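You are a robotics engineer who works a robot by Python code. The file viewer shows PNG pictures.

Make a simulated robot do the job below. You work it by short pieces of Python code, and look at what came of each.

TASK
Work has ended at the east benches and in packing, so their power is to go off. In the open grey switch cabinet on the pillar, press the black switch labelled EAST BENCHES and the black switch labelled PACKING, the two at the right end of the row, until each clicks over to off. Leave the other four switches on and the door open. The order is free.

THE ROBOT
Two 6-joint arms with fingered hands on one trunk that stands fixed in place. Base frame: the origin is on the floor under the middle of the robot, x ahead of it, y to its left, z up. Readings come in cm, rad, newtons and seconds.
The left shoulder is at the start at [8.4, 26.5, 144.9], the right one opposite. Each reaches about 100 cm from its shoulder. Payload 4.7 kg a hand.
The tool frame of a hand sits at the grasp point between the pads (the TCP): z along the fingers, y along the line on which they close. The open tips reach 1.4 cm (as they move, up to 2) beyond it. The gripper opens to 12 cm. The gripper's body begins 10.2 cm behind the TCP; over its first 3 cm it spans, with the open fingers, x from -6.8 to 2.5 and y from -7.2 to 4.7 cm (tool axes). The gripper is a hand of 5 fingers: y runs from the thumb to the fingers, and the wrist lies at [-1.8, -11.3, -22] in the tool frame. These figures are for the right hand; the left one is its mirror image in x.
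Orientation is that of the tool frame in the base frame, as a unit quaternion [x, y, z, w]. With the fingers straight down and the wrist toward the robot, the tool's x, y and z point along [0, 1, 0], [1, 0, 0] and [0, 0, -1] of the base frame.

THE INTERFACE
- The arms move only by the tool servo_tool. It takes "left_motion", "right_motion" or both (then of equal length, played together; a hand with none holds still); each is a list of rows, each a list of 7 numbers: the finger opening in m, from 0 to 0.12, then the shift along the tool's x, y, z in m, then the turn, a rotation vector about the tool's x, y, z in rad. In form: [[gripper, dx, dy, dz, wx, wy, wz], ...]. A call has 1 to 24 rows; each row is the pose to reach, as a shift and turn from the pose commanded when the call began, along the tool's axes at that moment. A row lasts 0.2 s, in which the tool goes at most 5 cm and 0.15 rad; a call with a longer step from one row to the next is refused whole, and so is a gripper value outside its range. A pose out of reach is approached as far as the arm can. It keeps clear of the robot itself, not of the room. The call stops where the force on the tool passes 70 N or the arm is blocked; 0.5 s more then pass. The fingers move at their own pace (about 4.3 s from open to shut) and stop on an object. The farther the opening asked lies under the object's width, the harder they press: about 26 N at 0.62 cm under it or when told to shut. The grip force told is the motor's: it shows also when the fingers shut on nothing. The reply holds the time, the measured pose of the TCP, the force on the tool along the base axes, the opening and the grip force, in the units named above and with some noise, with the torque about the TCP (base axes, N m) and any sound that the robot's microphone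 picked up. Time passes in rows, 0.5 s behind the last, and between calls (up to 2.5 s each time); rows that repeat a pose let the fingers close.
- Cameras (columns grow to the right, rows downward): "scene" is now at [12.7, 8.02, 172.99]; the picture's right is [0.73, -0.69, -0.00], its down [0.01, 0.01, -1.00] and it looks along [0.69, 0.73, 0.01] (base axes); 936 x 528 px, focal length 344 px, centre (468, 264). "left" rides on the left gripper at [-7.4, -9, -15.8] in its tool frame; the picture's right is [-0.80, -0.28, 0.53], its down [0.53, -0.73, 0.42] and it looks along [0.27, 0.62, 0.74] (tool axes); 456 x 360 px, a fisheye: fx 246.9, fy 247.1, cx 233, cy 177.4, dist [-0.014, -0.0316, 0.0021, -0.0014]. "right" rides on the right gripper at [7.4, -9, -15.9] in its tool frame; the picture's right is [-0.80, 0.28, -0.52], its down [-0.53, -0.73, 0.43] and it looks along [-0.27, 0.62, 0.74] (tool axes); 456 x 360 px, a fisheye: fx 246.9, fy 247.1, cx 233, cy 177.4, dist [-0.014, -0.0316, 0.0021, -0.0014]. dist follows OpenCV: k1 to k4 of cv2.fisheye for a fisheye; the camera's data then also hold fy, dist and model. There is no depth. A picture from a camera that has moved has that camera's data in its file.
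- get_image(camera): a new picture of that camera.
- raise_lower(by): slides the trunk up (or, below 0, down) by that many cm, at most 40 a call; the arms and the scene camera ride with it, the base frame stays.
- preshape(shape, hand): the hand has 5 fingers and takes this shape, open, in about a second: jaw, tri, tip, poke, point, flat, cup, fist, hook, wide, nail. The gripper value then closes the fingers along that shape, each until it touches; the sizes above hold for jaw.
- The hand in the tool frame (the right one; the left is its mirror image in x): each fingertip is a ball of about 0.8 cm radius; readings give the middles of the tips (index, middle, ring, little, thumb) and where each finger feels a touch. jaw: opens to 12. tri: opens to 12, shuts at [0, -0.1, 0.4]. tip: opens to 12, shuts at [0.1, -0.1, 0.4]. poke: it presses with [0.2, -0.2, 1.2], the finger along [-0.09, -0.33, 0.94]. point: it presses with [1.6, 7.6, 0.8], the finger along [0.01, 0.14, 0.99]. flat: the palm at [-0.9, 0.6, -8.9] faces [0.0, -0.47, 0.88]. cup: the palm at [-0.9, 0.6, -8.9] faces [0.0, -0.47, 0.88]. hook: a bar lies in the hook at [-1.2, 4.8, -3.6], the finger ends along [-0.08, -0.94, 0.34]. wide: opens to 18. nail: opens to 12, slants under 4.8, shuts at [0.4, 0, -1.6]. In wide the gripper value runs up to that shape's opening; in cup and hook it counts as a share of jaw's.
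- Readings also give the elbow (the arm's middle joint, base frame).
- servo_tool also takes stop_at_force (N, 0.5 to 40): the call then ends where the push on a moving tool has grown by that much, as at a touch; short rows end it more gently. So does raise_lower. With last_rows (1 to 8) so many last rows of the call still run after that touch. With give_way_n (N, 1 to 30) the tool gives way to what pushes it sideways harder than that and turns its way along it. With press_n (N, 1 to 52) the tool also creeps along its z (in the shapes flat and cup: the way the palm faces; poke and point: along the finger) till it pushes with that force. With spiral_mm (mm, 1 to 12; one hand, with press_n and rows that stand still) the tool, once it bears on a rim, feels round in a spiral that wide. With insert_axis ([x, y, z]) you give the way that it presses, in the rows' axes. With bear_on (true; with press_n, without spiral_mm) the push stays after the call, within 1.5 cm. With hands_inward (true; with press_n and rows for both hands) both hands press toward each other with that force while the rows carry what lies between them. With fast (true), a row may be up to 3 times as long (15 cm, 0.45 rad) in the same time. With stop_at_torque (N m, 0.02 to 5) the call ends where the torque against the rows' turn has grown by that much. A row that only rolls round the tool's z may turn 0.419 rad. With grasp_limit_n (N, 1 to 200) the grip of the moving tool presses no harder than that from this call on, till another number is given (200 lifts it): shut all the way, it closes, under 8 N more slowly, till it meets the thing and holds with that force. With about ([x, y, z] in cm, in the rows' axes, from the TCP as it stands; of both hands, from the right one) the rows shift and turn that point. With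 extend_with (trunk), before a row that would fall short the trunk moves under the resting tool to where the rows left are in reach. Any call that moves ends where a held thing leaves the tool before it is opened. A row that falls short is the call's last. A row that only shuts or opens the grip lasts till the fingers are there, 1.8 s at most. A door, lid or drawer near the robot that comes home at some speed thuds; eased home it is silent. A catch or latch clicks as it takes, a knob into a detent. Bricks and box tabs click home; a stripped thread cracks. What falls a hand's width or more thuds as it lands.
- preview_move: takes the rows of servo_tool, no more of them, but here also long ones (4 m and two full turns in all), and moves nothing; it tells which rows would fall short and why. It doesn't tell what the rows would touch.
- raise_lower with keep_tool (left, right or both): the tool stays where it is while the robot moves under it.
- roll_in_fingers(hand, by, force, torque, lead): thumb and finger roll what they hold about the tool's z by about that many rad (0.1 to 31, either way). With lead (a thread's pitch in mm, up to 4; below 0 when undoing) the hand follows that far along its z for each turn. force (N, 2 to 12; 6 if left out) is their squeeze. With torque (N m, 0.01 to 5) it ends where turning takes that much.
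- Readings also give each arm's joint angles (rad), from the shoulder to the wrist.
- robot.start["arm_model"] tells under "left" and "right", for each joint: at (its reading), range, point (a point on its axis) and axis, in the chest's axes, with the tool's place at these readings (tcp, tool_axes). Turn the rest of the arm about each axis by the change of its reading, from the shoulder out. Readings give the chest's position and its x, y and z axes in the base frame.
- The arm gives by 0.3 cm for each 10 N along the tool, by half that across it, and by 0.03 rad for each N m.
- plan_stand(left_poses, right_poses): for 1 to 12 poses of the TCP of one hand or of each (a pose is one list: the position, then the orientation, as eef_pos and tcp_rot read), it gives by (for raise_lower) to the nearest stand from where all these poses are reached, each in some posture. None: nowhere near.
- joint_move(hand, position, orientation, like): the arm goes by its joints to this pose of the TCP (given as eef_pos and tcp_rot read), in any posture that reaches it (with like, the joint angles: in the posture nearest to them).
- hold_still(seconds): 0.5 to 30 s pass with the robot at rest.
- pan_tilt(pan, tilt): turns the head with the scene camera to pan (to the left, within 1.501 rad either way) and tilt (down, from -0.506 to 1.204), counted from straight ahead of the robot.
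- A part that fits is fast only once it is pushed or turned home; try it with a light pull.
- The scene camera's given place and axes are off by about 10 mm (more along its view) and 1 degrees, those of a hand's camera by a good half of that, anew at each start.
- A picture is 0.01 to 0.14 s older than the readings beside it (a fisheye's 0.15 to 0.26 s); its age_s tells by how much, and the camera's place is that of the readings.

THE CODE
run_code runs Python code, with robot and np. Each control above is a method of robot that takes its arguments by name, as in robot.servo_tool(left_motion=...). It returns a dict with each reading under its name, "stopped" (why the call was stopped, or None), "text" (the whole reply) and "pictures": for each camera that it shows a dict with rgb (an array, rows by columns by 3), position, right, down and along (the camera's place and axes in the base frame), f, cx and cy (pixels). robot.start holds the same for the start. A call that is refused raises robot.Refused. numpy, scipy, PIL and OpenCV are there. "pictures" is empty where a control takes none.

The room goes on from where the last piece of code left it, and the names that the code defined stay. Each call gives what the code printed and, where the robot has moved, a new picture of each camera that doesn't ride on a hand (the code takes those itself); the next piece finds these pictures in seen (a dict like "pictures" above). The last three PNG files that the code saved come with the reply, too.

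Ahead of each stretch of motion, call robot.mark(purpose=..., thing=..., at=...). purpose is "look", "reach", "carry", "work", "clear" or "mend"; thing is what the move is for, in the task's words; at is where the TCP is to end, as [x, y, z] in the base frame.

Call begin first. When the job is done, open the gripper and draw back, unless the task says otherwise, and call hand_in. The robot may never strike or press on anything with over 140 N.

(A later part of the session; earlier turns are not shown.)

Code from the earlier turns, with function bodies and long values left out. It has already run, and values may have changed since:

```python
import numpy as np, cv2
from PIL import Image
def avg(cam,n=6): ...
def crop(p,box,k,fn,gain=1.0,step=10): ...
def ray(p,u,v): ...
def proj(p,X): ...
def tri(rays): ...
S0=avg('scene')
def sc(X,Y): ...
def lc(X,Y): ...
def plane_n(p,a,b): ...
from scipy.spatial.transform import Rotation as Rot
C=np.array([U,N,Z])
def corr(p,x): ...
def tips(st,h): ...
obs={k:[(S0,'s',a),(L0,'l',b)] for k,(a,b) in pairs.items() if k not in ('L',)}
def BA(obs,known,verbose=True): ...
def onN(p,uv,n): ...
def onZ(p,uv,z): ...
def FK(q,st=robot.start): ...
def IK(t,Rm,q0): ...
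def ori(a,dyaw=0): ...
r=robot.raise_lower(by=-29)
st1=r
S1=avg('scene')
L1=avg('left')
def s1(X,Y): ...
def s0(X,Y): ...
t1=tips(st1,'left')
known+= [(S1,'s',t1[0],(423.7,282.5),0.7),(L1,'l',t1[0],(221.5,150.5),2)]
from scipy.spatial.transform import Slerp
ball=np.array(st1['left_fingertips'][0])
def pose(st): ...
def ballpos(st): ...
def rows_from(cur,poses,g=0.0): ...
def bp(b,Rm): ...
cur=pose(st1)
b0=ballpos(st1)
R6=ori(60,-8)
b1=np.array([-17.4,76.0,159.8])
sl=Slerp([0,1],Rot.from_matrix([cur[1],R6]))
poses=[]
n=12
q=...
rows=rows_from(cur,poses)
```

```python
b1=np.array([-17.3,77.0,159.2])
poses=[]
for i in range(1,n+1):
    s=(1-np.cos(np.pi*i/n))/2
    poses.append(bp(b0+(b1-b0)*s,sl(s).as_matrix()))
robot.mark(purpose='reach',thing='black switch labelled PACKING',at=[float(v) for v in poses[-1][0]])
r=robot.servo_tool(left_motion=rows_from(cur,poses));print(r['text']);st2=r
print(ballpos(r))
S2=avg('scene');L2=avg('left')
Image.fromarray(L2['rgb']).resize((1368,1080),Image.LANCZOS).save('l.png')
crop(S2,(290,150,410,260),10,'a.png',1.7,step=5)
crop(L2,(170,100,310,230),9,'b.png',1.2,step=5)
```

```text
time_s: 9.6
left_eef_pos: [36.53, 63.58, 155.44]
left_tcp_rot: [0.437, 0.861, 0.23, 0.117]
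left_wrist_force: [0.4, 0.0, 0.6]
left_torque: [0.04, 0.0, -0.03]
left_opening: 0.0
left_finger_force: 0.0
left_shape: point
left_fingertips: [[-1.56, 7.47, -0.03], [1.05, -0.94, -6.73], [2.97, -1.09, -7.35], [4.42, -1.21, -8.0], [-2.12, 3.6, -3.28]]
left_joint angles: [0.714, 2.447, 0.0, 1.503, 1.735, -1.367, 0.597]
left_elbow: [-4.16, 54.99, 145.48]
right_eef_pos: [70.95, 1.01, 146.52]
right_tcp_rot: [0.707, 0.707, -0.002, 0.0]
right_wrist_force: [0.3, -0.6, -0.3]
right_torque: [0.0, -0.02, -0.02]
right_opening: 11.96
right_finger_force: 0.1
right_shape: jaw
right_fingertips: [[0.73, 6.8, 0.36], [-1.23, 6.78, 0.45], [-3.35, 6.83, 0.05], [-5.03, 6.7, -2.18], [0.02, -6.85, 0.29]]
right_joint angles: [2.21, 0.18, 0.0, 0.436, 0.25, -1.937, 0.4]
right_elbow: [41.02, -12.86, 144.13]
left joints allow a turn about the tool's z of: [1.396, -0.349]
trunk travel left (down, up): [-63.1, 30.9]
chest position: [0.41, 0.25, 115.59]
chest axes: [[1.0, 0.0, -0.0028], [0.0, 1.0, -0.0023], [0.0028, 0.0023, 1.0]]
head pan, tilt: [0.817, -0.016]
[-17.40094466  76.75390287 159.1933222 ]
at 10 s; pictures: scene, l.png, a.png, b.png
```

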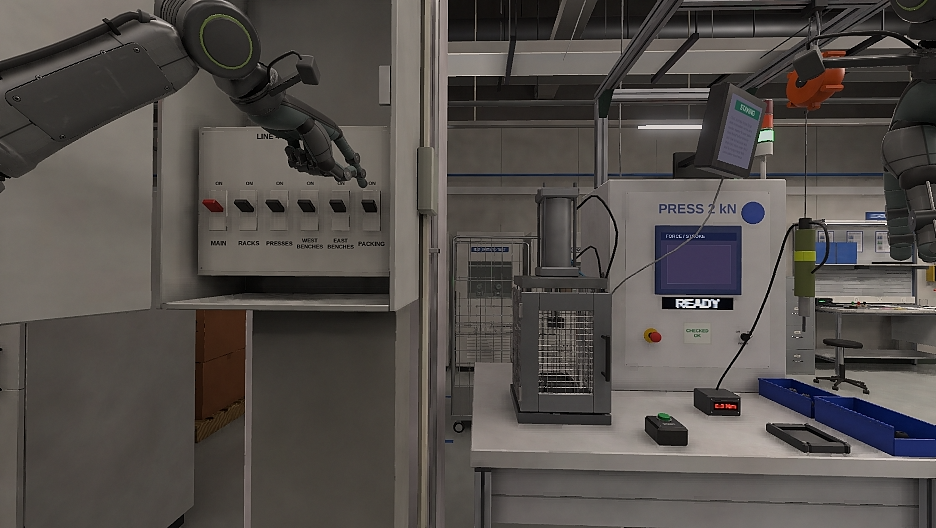

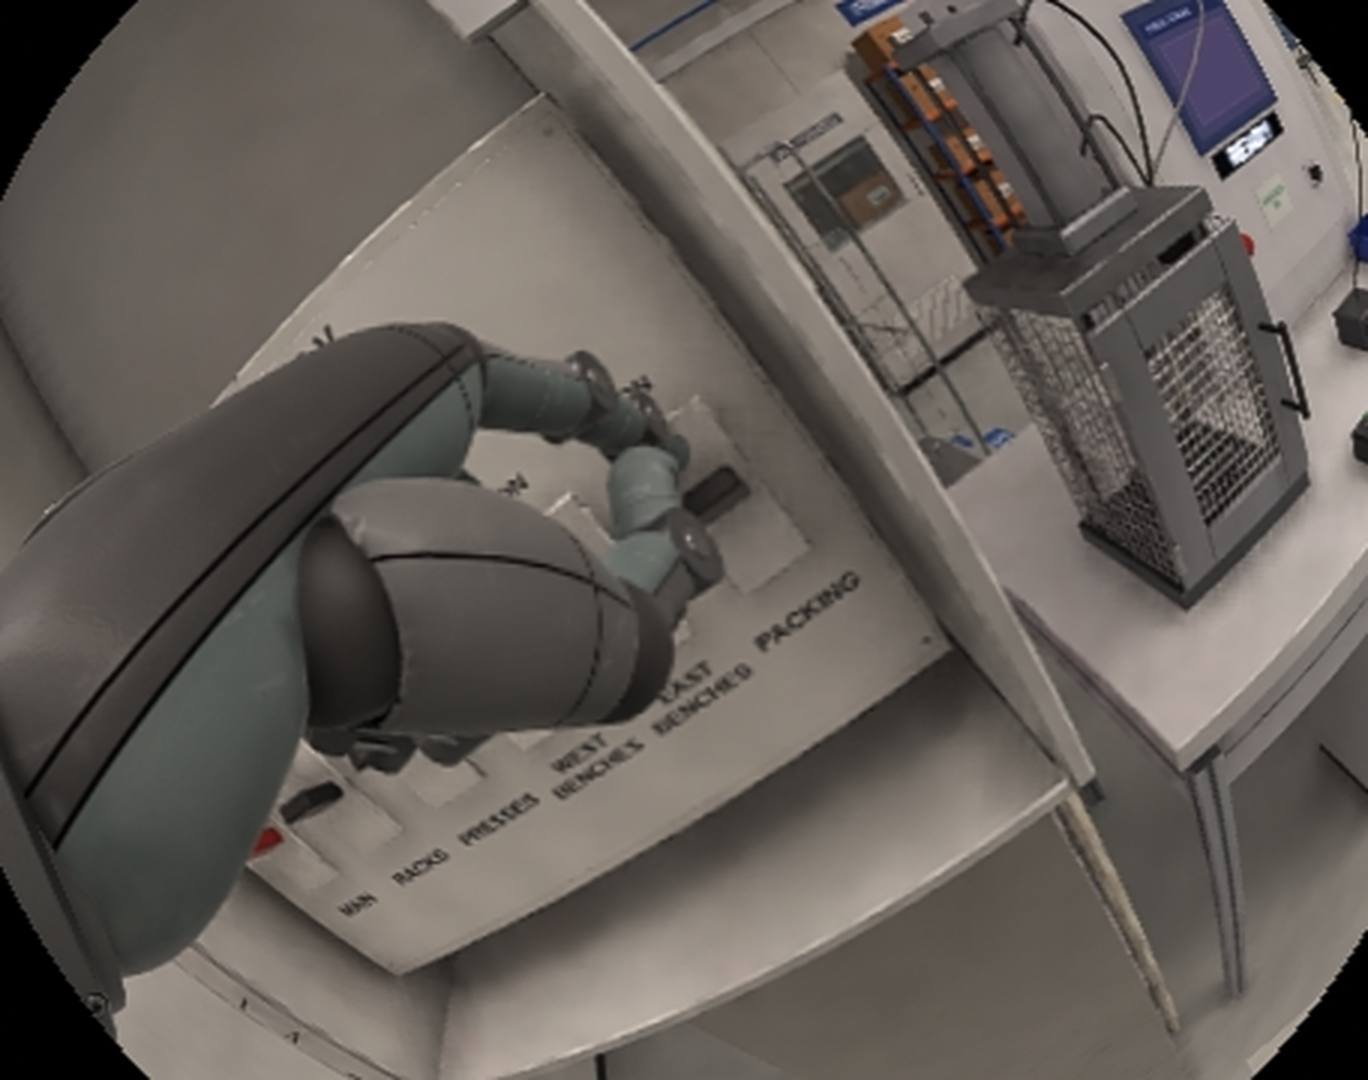

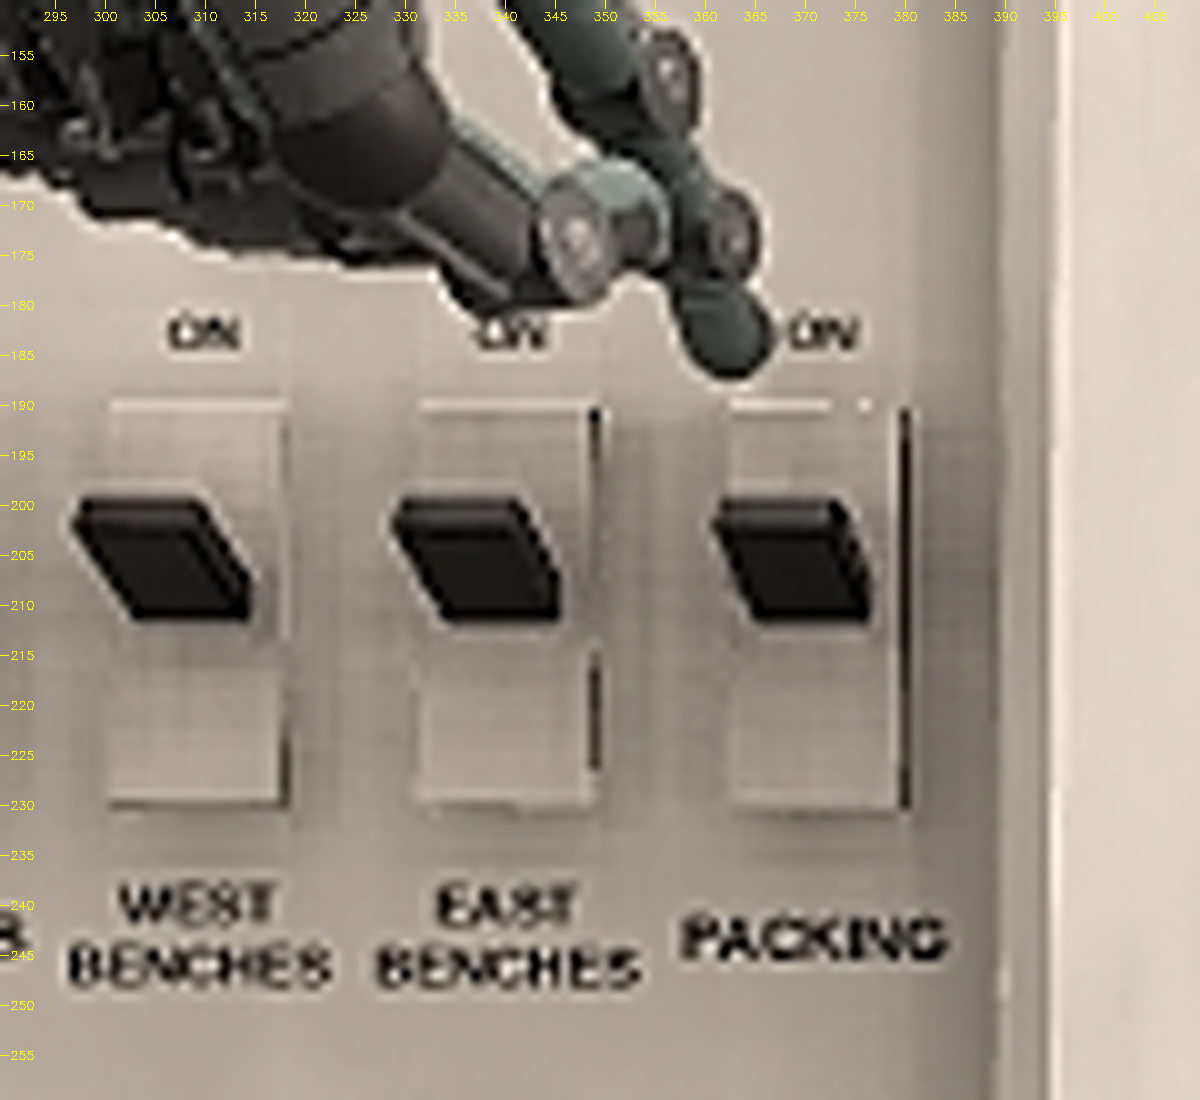

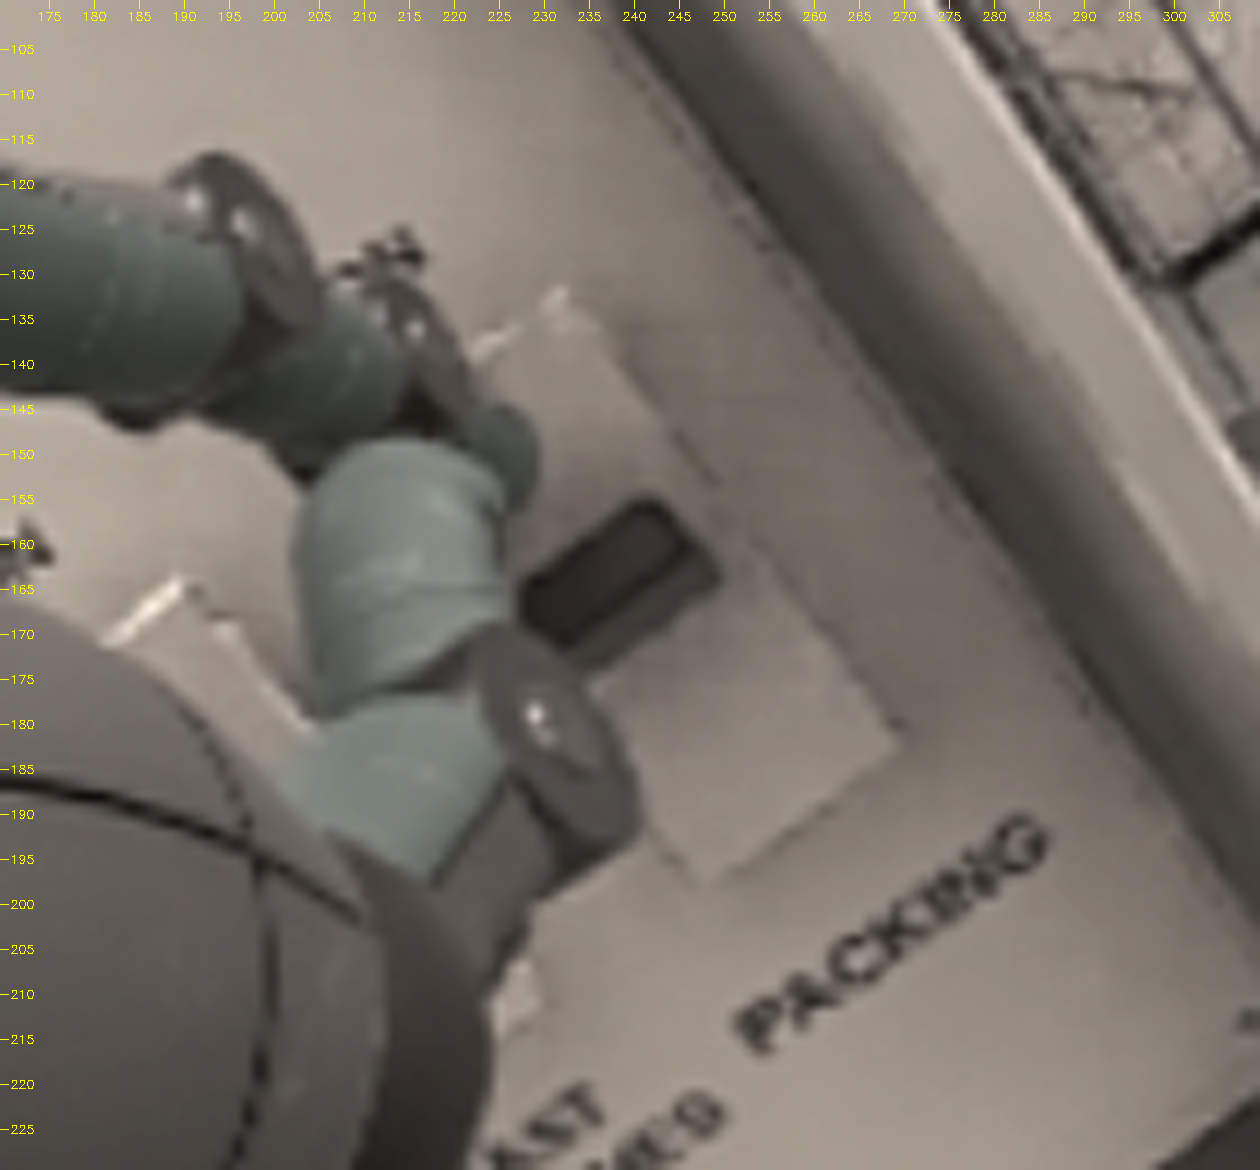

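```python
def s2(X,Y): return (290+X/10-0.5,150+Y/10-0.5)
def l2(X,Y): return (170+X/9-0.5,100+Y/9-0.5)
def l3(X,Y): return (X/3-0.5,Y/3-0.5)
t2=tips(st2,'left')
known+=[(S2,'s',t2[0],s2(730,336),0.4),(L2,'l',t2[0],l2(472,463),1.0)]
obs['tip6']=[(S0,'s',sc(1230,305)),(S2,'s',s2(775,513)),(L2,'l',l2(605,572))]
obs['tip5']=[(S0,'s',sc(1007,302)),(S2,'s',s2(455,512))]
obs['root6']=[(S0,'s',sc(1257,350)),(S2,'s',s2(811,623)),(L2,'l',l2(648,630))]
obs['PACK']=[(S0,'s',sc(1260,564)),(S2,'s',s2(815,938)),(L2,'l',l2(893,936))]
obs['EAST']=[(S0,'s',sc(1042,538)),(S2,'s',s2(507,904)),(L2,'l',l3(686,682))]
obs['BENCH5']=[(S0,'s',sc(1042,582)),(S2,'s',s2(508,968)),(L2,'l',l3(703,700))]
obs['plateBR']=[(S0,'s',sc(1317,478)),(S2,'s',s2(902,812)),(L2,'l',l2(905,737))]
obs['ON6']=[(S0,'s',sc(1263,136)),(S2,'s',s2(823,332))]
obs['ON4'].append((S2,'s',s2(204,331)))
for k,v in {'WEST':(580,753),'BENCH':(598,769),'PRESSES':(498,819),'RACKS':(421,867),'MAIN':(358,905)}.items(): obs[k].append((L2,'l',l3(*v)))
P,xs,xl=BA(obs,known)
print(proj(corr(S2,xs),t2[0]),s2(730,336),proj(corr(L2,xl),t2[0]),l2(472,463))
```

```text
cost 13.559105397192708 [ 1.483e+00 -1.950e-01  2.820e-01 -6.000e-03  1.000e-03 -8.000e-03
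  1.420e-01  4.800e-02  2.180e-01 -3.000e-03 -0.000e+00 -6.000e-03]
ON2 [-42.11  81.85 160.54] [0.21 0.27 0.12]
ON3 [-35.98  81.96 160.54] [0.18 0.25 0.11]
ON4 [-29.74  81.97 160.59] [0.15 0.24 0.11]
ON5 [-23.6   82.22 160.57] [0.19 0.4  0.2 ]
RACKS [-42.08  81.82 148.55] [0.2  0.24 0.13]
PRESSES [-35.9   81.94 148.56] [0.17 0.24 0.13]
WEST [-29.76  82.04 149.21] [0.14 0.23 0.12]
BENCH [-29.72  82.04 147.95] [0.14 0.23 0.13]
tip4 [-29.75  79.49 156.51] [0.15 0.22 0.11]
tip3 [-35.88  79.33 156.51] [0.17 0.23 0.11]
cornerBR [-11.36  75.75 136.5 ] [0.11 0.25 0.14]
ON1 [-48.46  81.91 160.56] [0.38 0.48 0.13]
MAIN [-48.1   81.59 148.55] [0.27 0.32 0.14]
tip1 [-48.24  79.18 156.51] [0.36 0.44 0.12]
tip2 [-42.    79.15 156.48] [0.32 0.44 0.12]
root4 [-29.7   81.48 154.74] [0.26 0.46 0.12]
root1 [-48.27  81.27 154.7 ] [0.38 0.47 0.13]
tip6 [-17.27  79.38 156.53] [0.09 0.28 0.09]
tip5 [-23.52  79.49 156.51] [0.21 0.43 0.11]
root6 [-17.46  81.91 154.73] [0.1 0.3 0.1]
PACK [-17.41  82.28 148.57] [0.1  0.28 0.12]
EAST [-23.57  82.13 149.21] [0.13 0.3  0.13]
BENCH5 [-23.56  82.14 147.95] [0.13 0.29 0.13]
plateBR [-15.62  82.11 151.12] [0.1  0.28 0.11]
ON6 [-17.37  82.23 160.6 ] [0.19 0.47 0.11]
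[361.92144099 183.14809235] (362.5, 183.1) [221.787839   150.99580013] (221.94444444444446, 150.94444444444446)
at 10 s; pictures: none, as the robot has not moved
```

```python
def brief(r):
    print('stopped',r['stopped'],'| ball',ballpos(r).round(2),'F',(C@r['left_wrist_force']).round(1),'tip',r['left_fingertips'][0],'q',r['left_joint angles'])
    for ln in r['text'].splitlines():
        if not ln.startswith(('left_','right_','chest','head','trunk','time_s')) or 'touch' in ln: print('   ',ln)
def shift(st,bs,purpose,thing,**kw):
    t,Rm=pose(st);b=ballpos(st)
    poses=[(t+C.T@(np.array(x)-b),Rm) for x in bs]
    robot.mark(purpose=purpose,thing=thing,at=[float(v) for v in poses[-1][0]])
    r=robot.servo_tool(left_motion=rows_from((t,Rm),poses),**kw);brief(r);return r
T6='black switch labelled PACKING'
r=shift(st2,[(-17.35,78.2,159.1),(-17.35,79.5,158.9),(-17.35,80.1,158.4)],'reach',T6,stop_at_force=5)
if r['stopped'] is None:
    r=shift(r,[(-17.35,80.1,z) for z in np.linspace(158.0,155.6,7)],'work',T6,stop_at_force=16)
st3=r
S3=avg('scene',3);L3=avg('left',3)
crop(S3,(290,150,410,260),8,'a.png',1.7,step=5)
crop(L3,(170,100,310,230),7,'b.png',1.2,step=5)
```

```text
stopped None | ball [-17.41  80.26 158.42] F [-0.6  0.5  0.5] tip [-1.56, 7.47, -0.03] q [0.656, 2.412, 0.0, 1.457, 1.712, -1.318, 0.574]
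    left joints allow a turn about the tool's z of: [1.396, -0.524]
stopped None | ball [-17.38  79.95 155.44] F [ 0.2 -0.2  0. ] tip [-1.57, 7.41, 0.01] q [0.78, 2.306, 0.0, 1.58, 1.583, -1.415, 0.646]
    left joints allow a turn about the tool's z of: [1.571, -0.698]
    heard: click
at 14 s; pictures: scene, a.png, b.png
```

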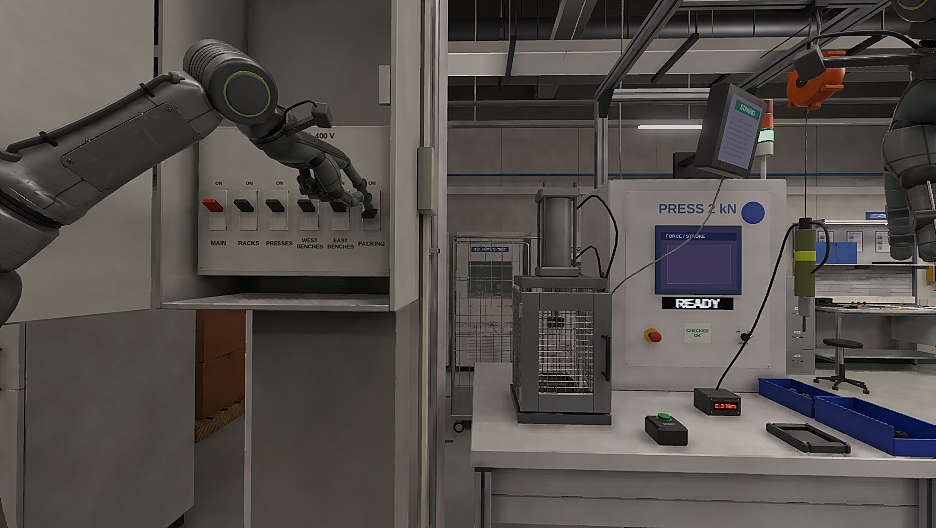

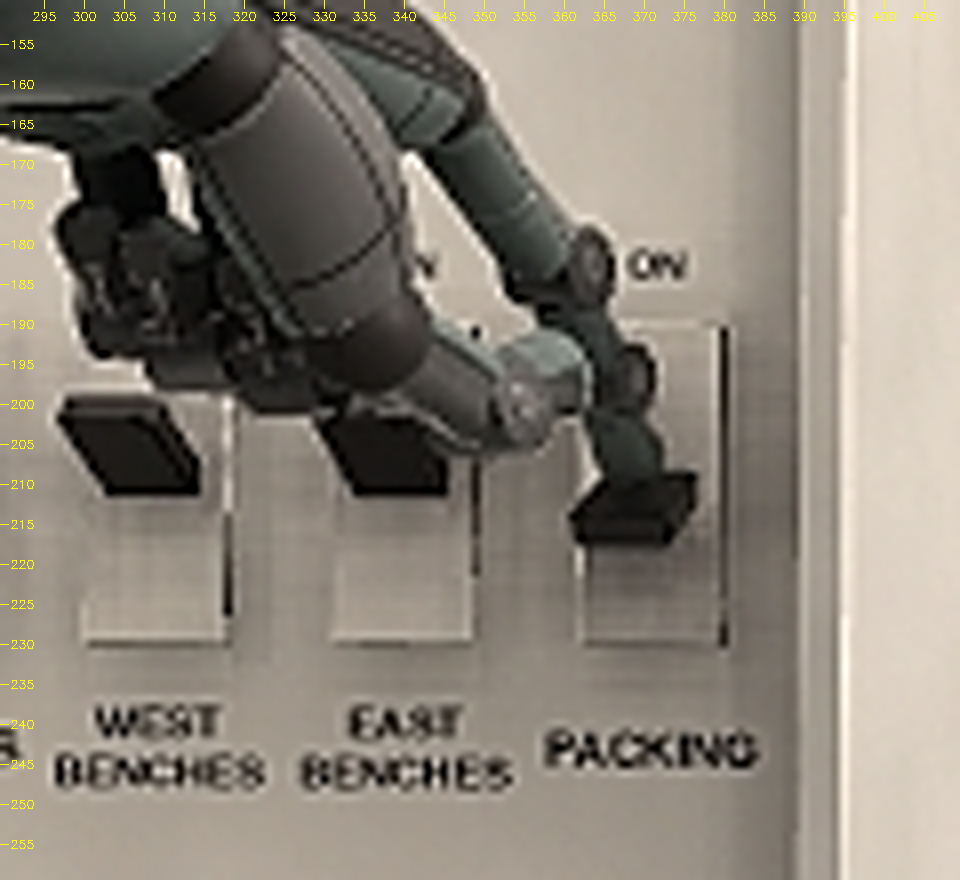

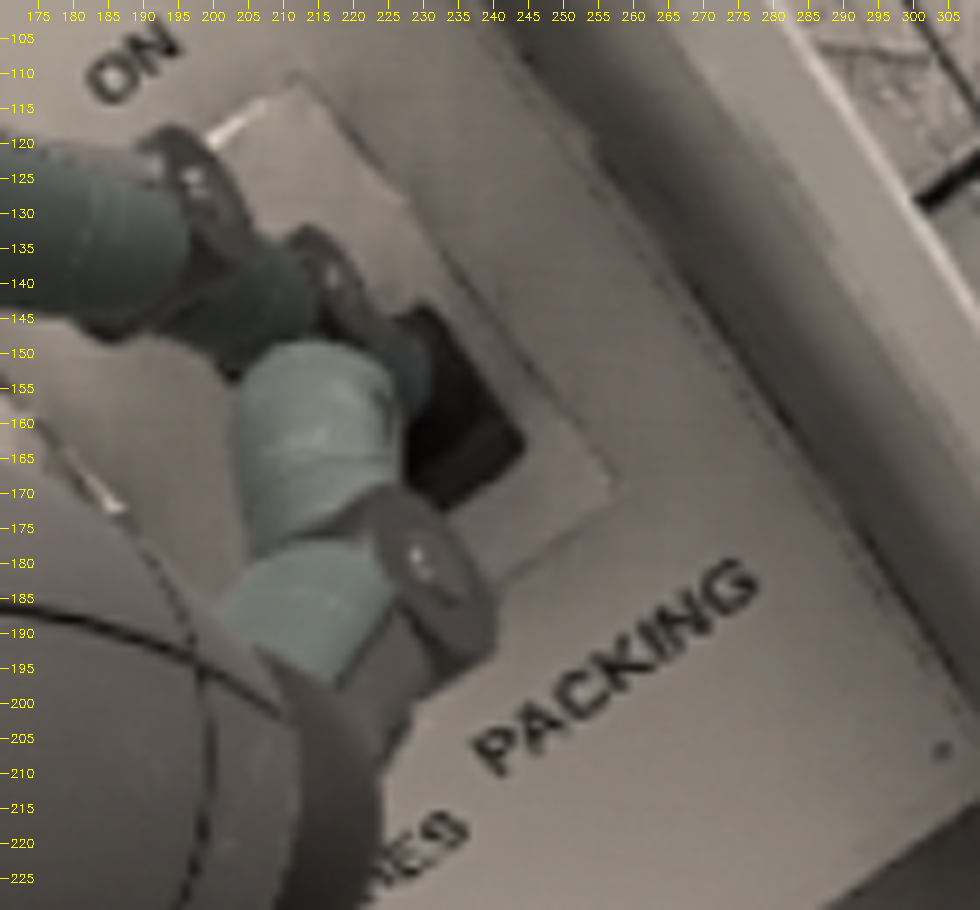

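```python
T5='black switch labelled EAST BENCHES'
ball=np.array(st3['left_fingertips'][0]);cur=pose(st3)
R5=ori(60,2);sl=Slerp([0,1],Rot.from_matrix([cur[1],R5]))
path=[((-17.45,79.6,156.6),0.0),((-18.2,79.1,158.1),0.12),((-20,78.9,159.0),0.42),((-22,79.3,159.1),0.75),((-23.2,79.8,158.8),0.95),((-23.55,80.05,158.4),1.0)]
poses=[bp(b,sl(s).as_matrix()) for b,s in path]
rows=rows_from(cur,poses)
pv=robot.preview_move(left_motion=rows_from(cur,poses+[bp((-23.55,80.05,155.3),R5)]))['text'];print(pv)
if 'every row is in reach' in pv:
    robot.mark(purpose='reach',thing=T5,at=[float(v) for v in poses[-1][0]])
    r=robot.servo_tool(left_motion=rows);brief(r);st4=r
    S4=avg('scene',3);L4=avg('left',3)
    crop(S4,(290,150,410,260),8,'a.png',1.7,step=5)
    crop(L4,(170,100,310,230),7,'b.png',1.2,step=5)
```

```text
every row is in reach
left fingertips at the last pose, as now bent (base frame): [[40.8, 72.8, 155.4], [31.5, 66.9, 157.1], [29.8, 67.9, 157.5], [28.5, 68.6, 158.0], [37.8, 68.9, 156.2]]
stopped None | ball [-23.45  80.21 158.35] F [ 0.4  0.1 -0.4] tip [-1.55, 7.5, 0.04] q [0.716, 2.391, 0.0, 1.473, 1.546, -1.464, 0.653]
    left joints allow a turn about the tool's z of: [1.571, -0.698]
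at 15 s; pictures: scene, a.png, b.png
```

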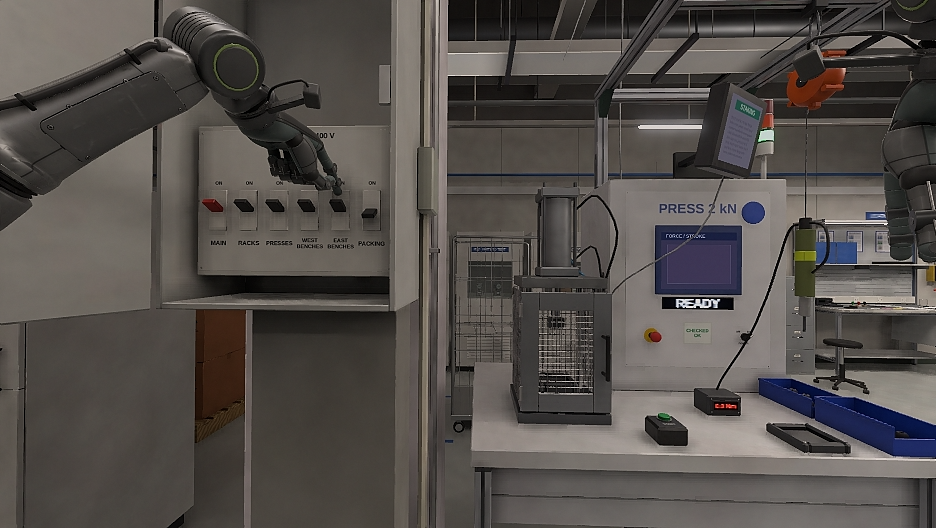

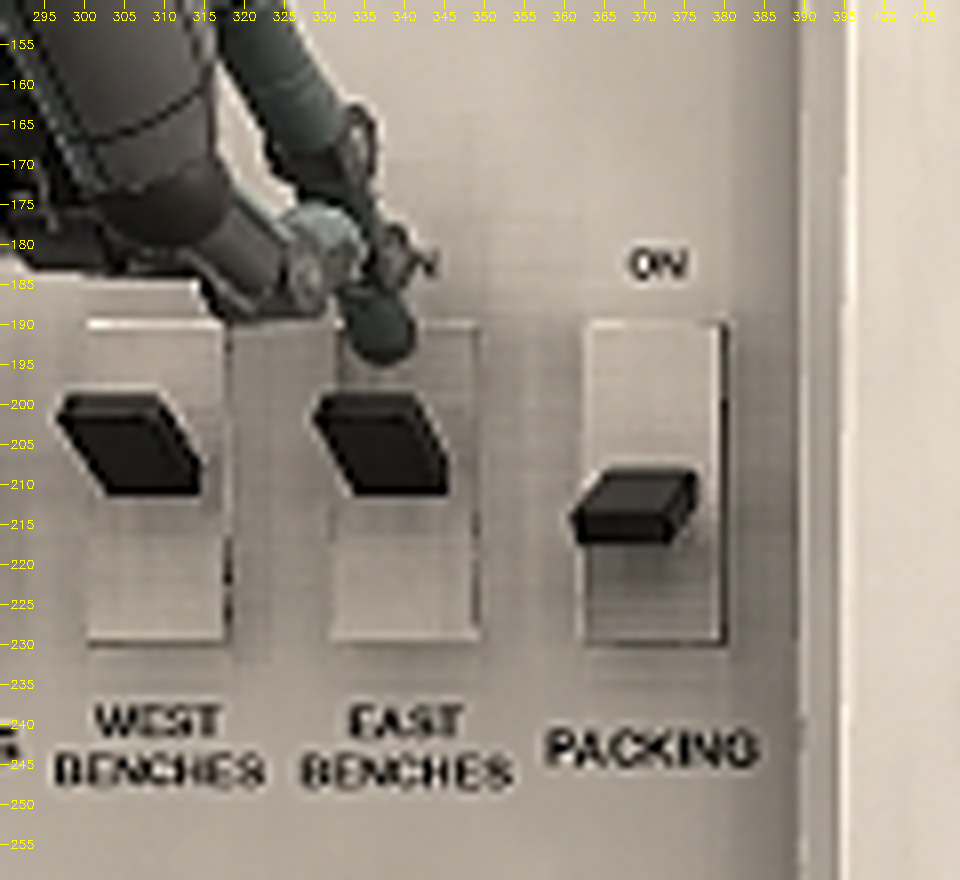

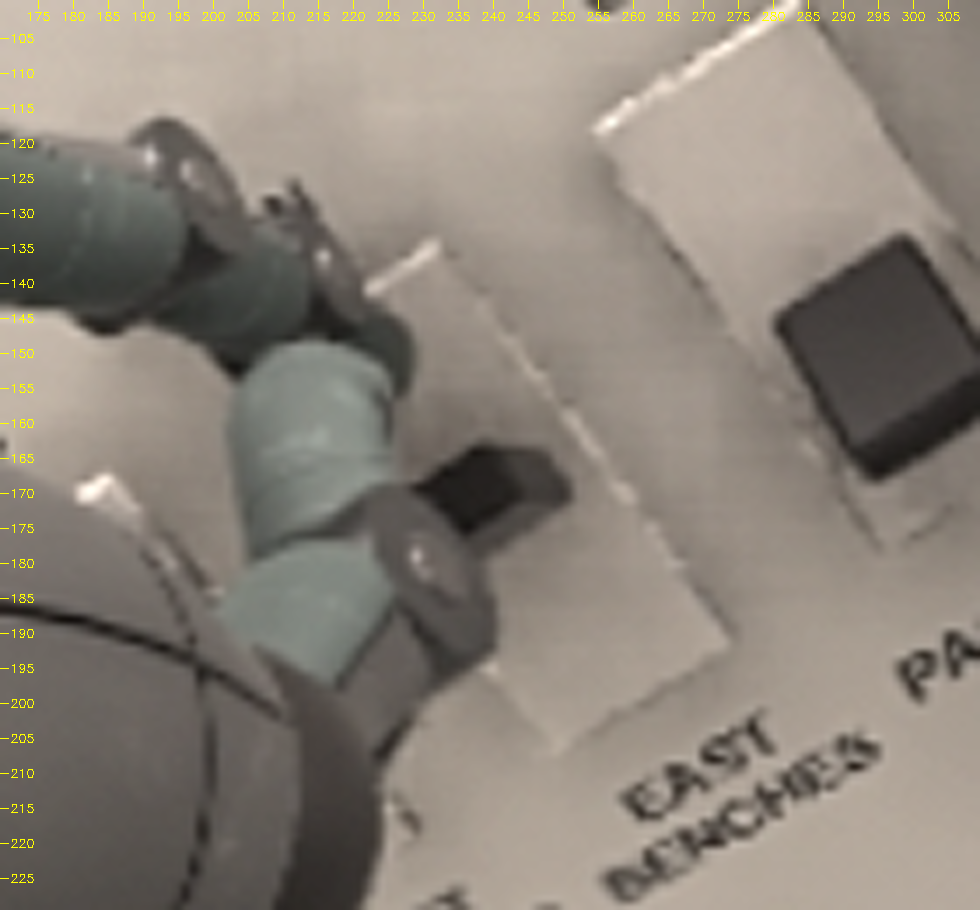

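```python
r=shift(st4,[(-23.53,80.1,z) for z in np.linspace(157.95,155.55,7)],'work',T5,stop_at_force=16)
st5=r
S5=avg('scene',3)
crop(S5,(290,150,410,260),8,'a.png',1.7,step=5)
```

```text
stopped None | ball [-23.5   79.94 155.58] F [-0.2 -0.2 -1.2] tip [-1.58, 7.32, -0.01] q [0.855, 2.271, 0.0, 1.593, 1.417, -1.585, 0.702]
    left joints allow a turn about the tool's z of: [1.745, -0.873]
    heard: click
at 17 s; pictures: scene, a.png
```

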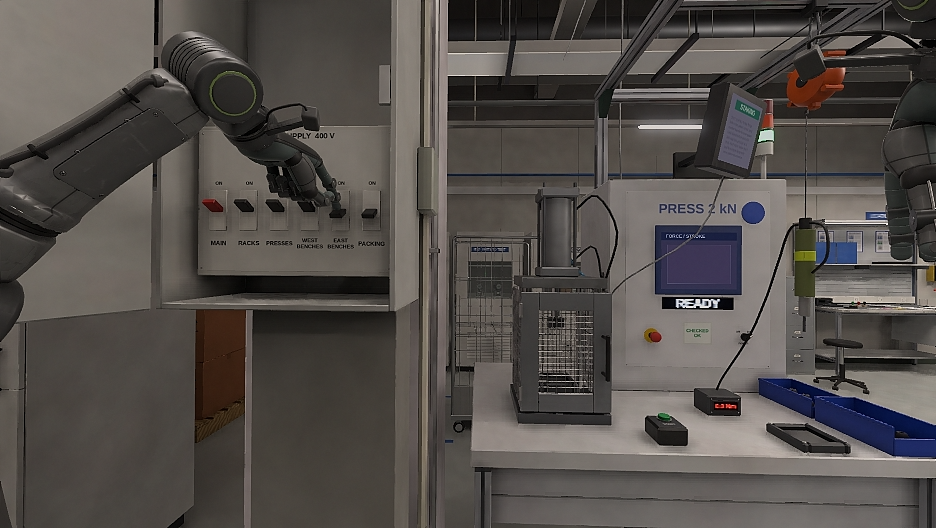

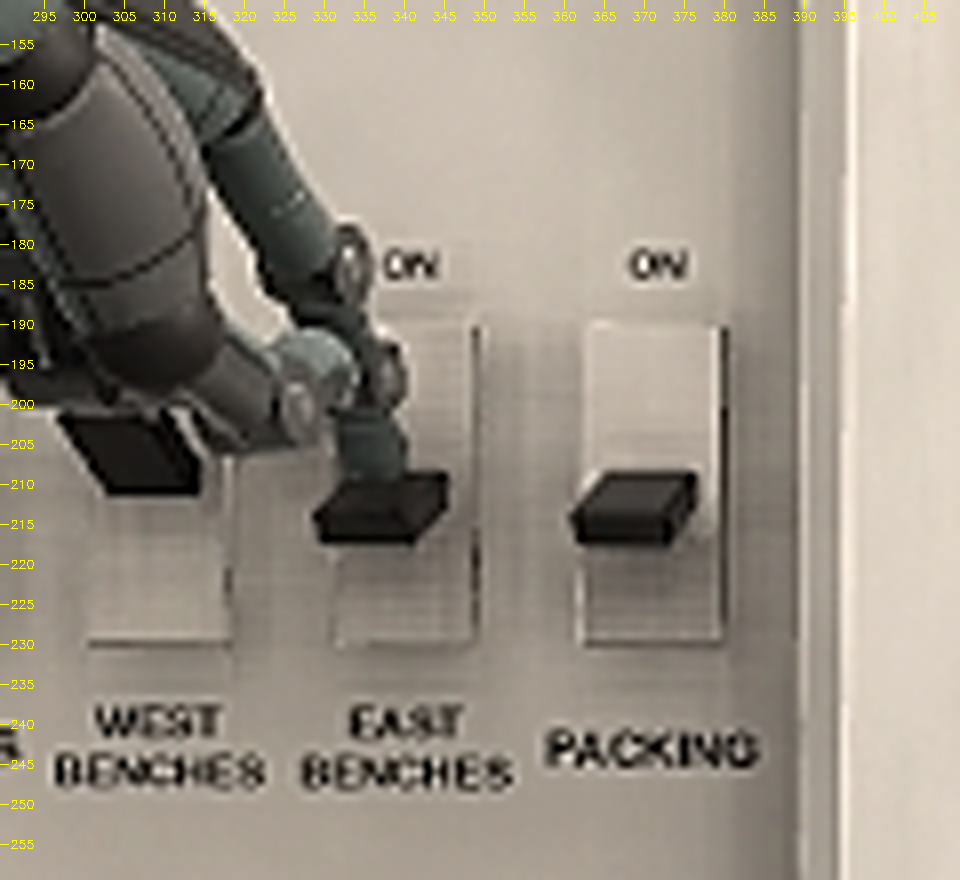

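```python
ball=np.array(st5['left_fingertips'][0]);cur=pose(st5);b0=ballpos(st5);b1=np.array([-22.0,63.0,160.0])
poses=[];q=np.array(st5['left_joint angles']);n=8;ok=True
for i in range(1,n+1):
    s=(1-np.cos(np.pi*i/n))/2
    b=b0+(b1-b0)*np.array([s,s,1-(1-s)**2])
    poses.append(bp(b,cur[1]))
    q,c=IK(poses[-1][0]+[0,0,29],poses[-1][1],q);e=C@FK(q)[2][3];print(b.round(1),q.round(2),round(c,2),e.round(0));ok&=e[0]>-46 and c<0.1
rows=rows_from(cur,poses)
pv=robot.preview_move(left_motion=rows)['text'];print(pv)
if ok and 'every row is in reach' in pv:
    robot.mark(purpose='clear',thing='switch cabinet',at=[float(v) for v in poses[-1][0]])
    r=robot.servo_tool(left_motion=rows);brief(r)
    if r['stopped'] is None:
        r=robot.preshape(shape='jaw',hand='left');brief(r);print(r['left_opening'])
    S6=avg('scene',3)
    crop(S6,(190,160,400,265),6,'a.png',1.7)
```

```text
[-23.4  79.3 155.9] [ 0.84  2.28  0.    1.59  1.43 -1.58  0.7 ] 0.0 [-44.  41. 170.]
[-23.3  77.5 156.8] [ 0.84  2.33  0.    1.59  1.48 -1.57  0.71] 0.0 [-44.  39. 171.]
[-23.   74.7 157.9] [ 0.84  2.39  0.    1.6   1.54 -1.57  0.72] 0.0 [-44.  36. 172.]
[-22.8  71.5 158.9] [ 0.84  2.46  0.    1.62  1.61 -1.57  0.73] 0.0 [-44.  33. 173.]
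[-22.5  68.2 159.6] [ 0.86  2.53  0.    1.64  1.68 -1.58  0.74] 0.0 [-44.  31. 174.]
[-22.2  65.5 159.9] [ 0.88  2.58  0.    1.66  1.73 -1.59  0.75] 0.0 [-44.  28. 174.]
[-22.1  63.6 160. ] [ 0.89  2.61  0.    1.67  1.76 -1.6   0.76] 0.0 [-44.  27. 174.]
[-22.  63. 160.] [ 0.9   2.62  0.    1.68  1.78 -1.6   0.76] 0.0 [-44.  26. 174.]
left hand would fall short: row 6, 7, 8 (row 6: joint 2 at its end (1 is at the shoulder); short by 1.3 cm and 0.0 rad; the last pose is in reach with the trunk moved by 5.0 cm; with extend_with the robot looks for a place from which the rows are in reach)
left fingertips at the last pose, as now bent (base frame): [[29.5, 59.7, 160.0], [20.3, 54.0, 161.8], [18.6, 54.9, 162.2], [17.3, 55.6, 162.7], [26.6, 55.9, 160.9]]
at 17 s; pictures: scene
```

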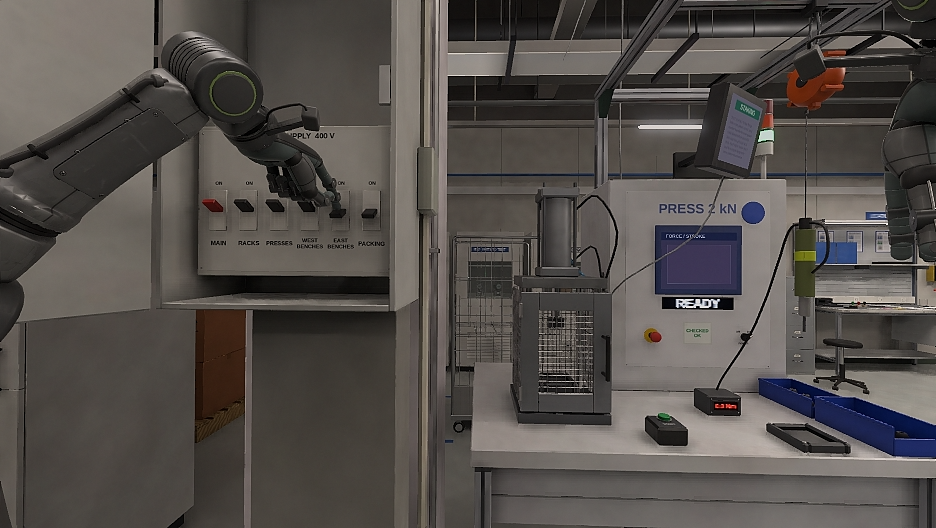

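```python
b1=np.array([-23.5,63.0,158.0]);sl=Slerp([0,1],Rot.from_matrix([cur[1],ori(58,-3)]))
poses=[];q=np.array(st5['left_joint angles']);n=8;ok=True
for i in range(1,n+1):
    s=(1-np.cos(np.pi*i/n))/2
    b=b0+(b1-b0)*np.array([s,s,1-(1-s)**4])
    poses.append(bp(b,sl(s).as_matrix()))
    q,c=IK(poses[-1][0]+[0,0,29],poses[-1][1],q);e=C@FK(q)[2][3];print(b.round(1),q.round(2),round(c,2),e.round(0));ok&=e[0]>-48 and c<0.1
rows=rows_from(cur,poses)
pv=robot.preview_move(left_motion=rows)['text'];print(pv)
if ok and 'every row is in reach' in pv:
    robot.mark(purpose='clear',thing='switch cabinet',at=[float(v) for v in poses[-1][0]])
    r=robot.servo_tool(left_motion=rows);brief(r)
    if r['stopped'] is None:
        r=robot.preshape(shape='jaw',hand='left');brief(r);print(r['left_opening'])
    S6=avg('scene',3)
    crop(S6,(190,160,400,265),6,'a.png',1.7)
```

```text
[-23.5  79.3 155.9] [ 0.85  2.27  0.    1.59  1.42 -1.58  0.7 ] 0.0 [-44.  41. 170.]
[-23.5  77.5 156.7] [ 0.87  2.31  0.    1.6   1.46 -1.59  0.69] 0.0 [-44.  39. 170.]
[-23.5  74.7 157.4] [ 0.91  2.34  0.    1.62  1.5  -1.61  0.7 ] 0.0 [-45.  38. 170.]
[-23.5  71.5 157.8] [ 0.96  2.37  0.    1.66  1.55 -1.64  0.7 ] 0.0 [-46.  36. 170.]
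[-23.5  68.2 158. ] [ 1.01  2.4   0.    1.7   1.59 -1.67  0.71] 0.0 [-46.  35. 170.]
[-23.5  65.5 158. ] [ 1.05  2.44  0.    1.73  1.64 -1.68  0.72] 0.0 [-47.  33. 170.]
[-23.5  63.6 158. ] [ 1.08  2.46  0.    1.75  1.67 -1.69  0.72] 0.0 [-47.  32. 170.]
[-23.5  63.  158. ] [ 1.09  2.47  0.    1.76  1.69 -1.69  0.72] 0.0 [-47.  31. 170.]
every row is in reach
left fingertips at the last pose, as now bent (base frame): [[28.5, 60.8, 158.0], [18.7, 55.9, 159.4], [17.1, 57.0, 159.8], [15.9, 57.7, 160.3], [25.2, 57.2, 158.8]]
stopped None | ball [-23.54  62.95 158.07] F [-0.8  0.1 -0.7] tip [-1.68, 7.45, -0.01] q [1.086, 2.491, 0.0, 1.756, 1.7, -1.684, 0.719]
    left joints allow a turn about the tool's z of: [1.92, -0.349]
stopped None | ball [-24.44  62.62 157.38] F [0.4 0.7 0.8] tip [-0.78, 6.77, 0.35] q [1.086, 2.491, 0.0, 1.754, 1.7, -1.684, 0.717]
11.14
at 21 s; pictures: scene, a.png
```

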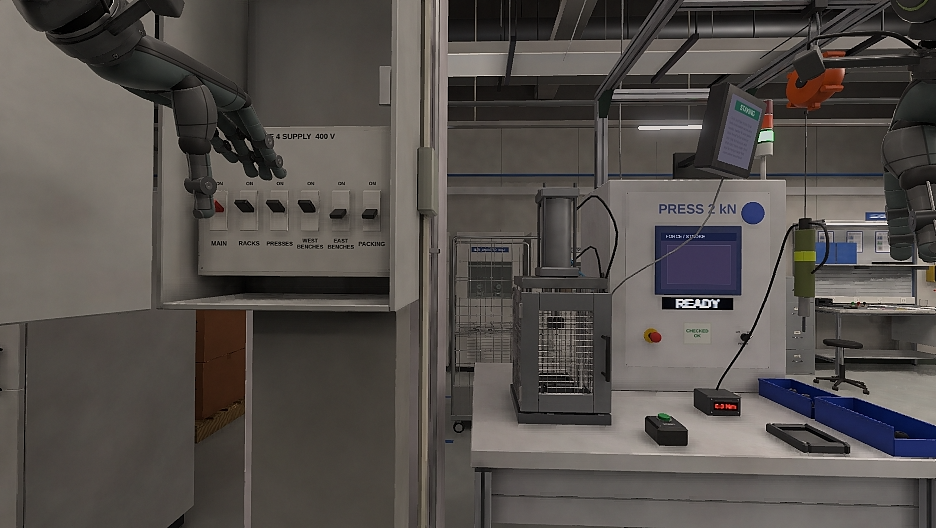

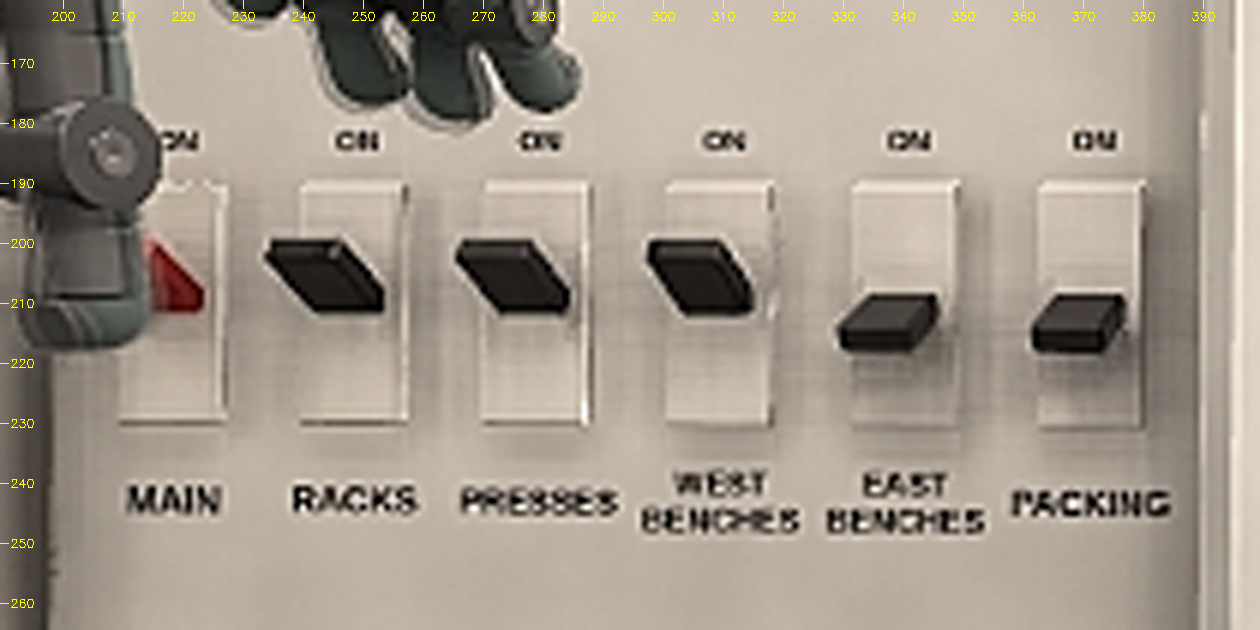

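Request:
hand_in()

```text
Handed in.
```

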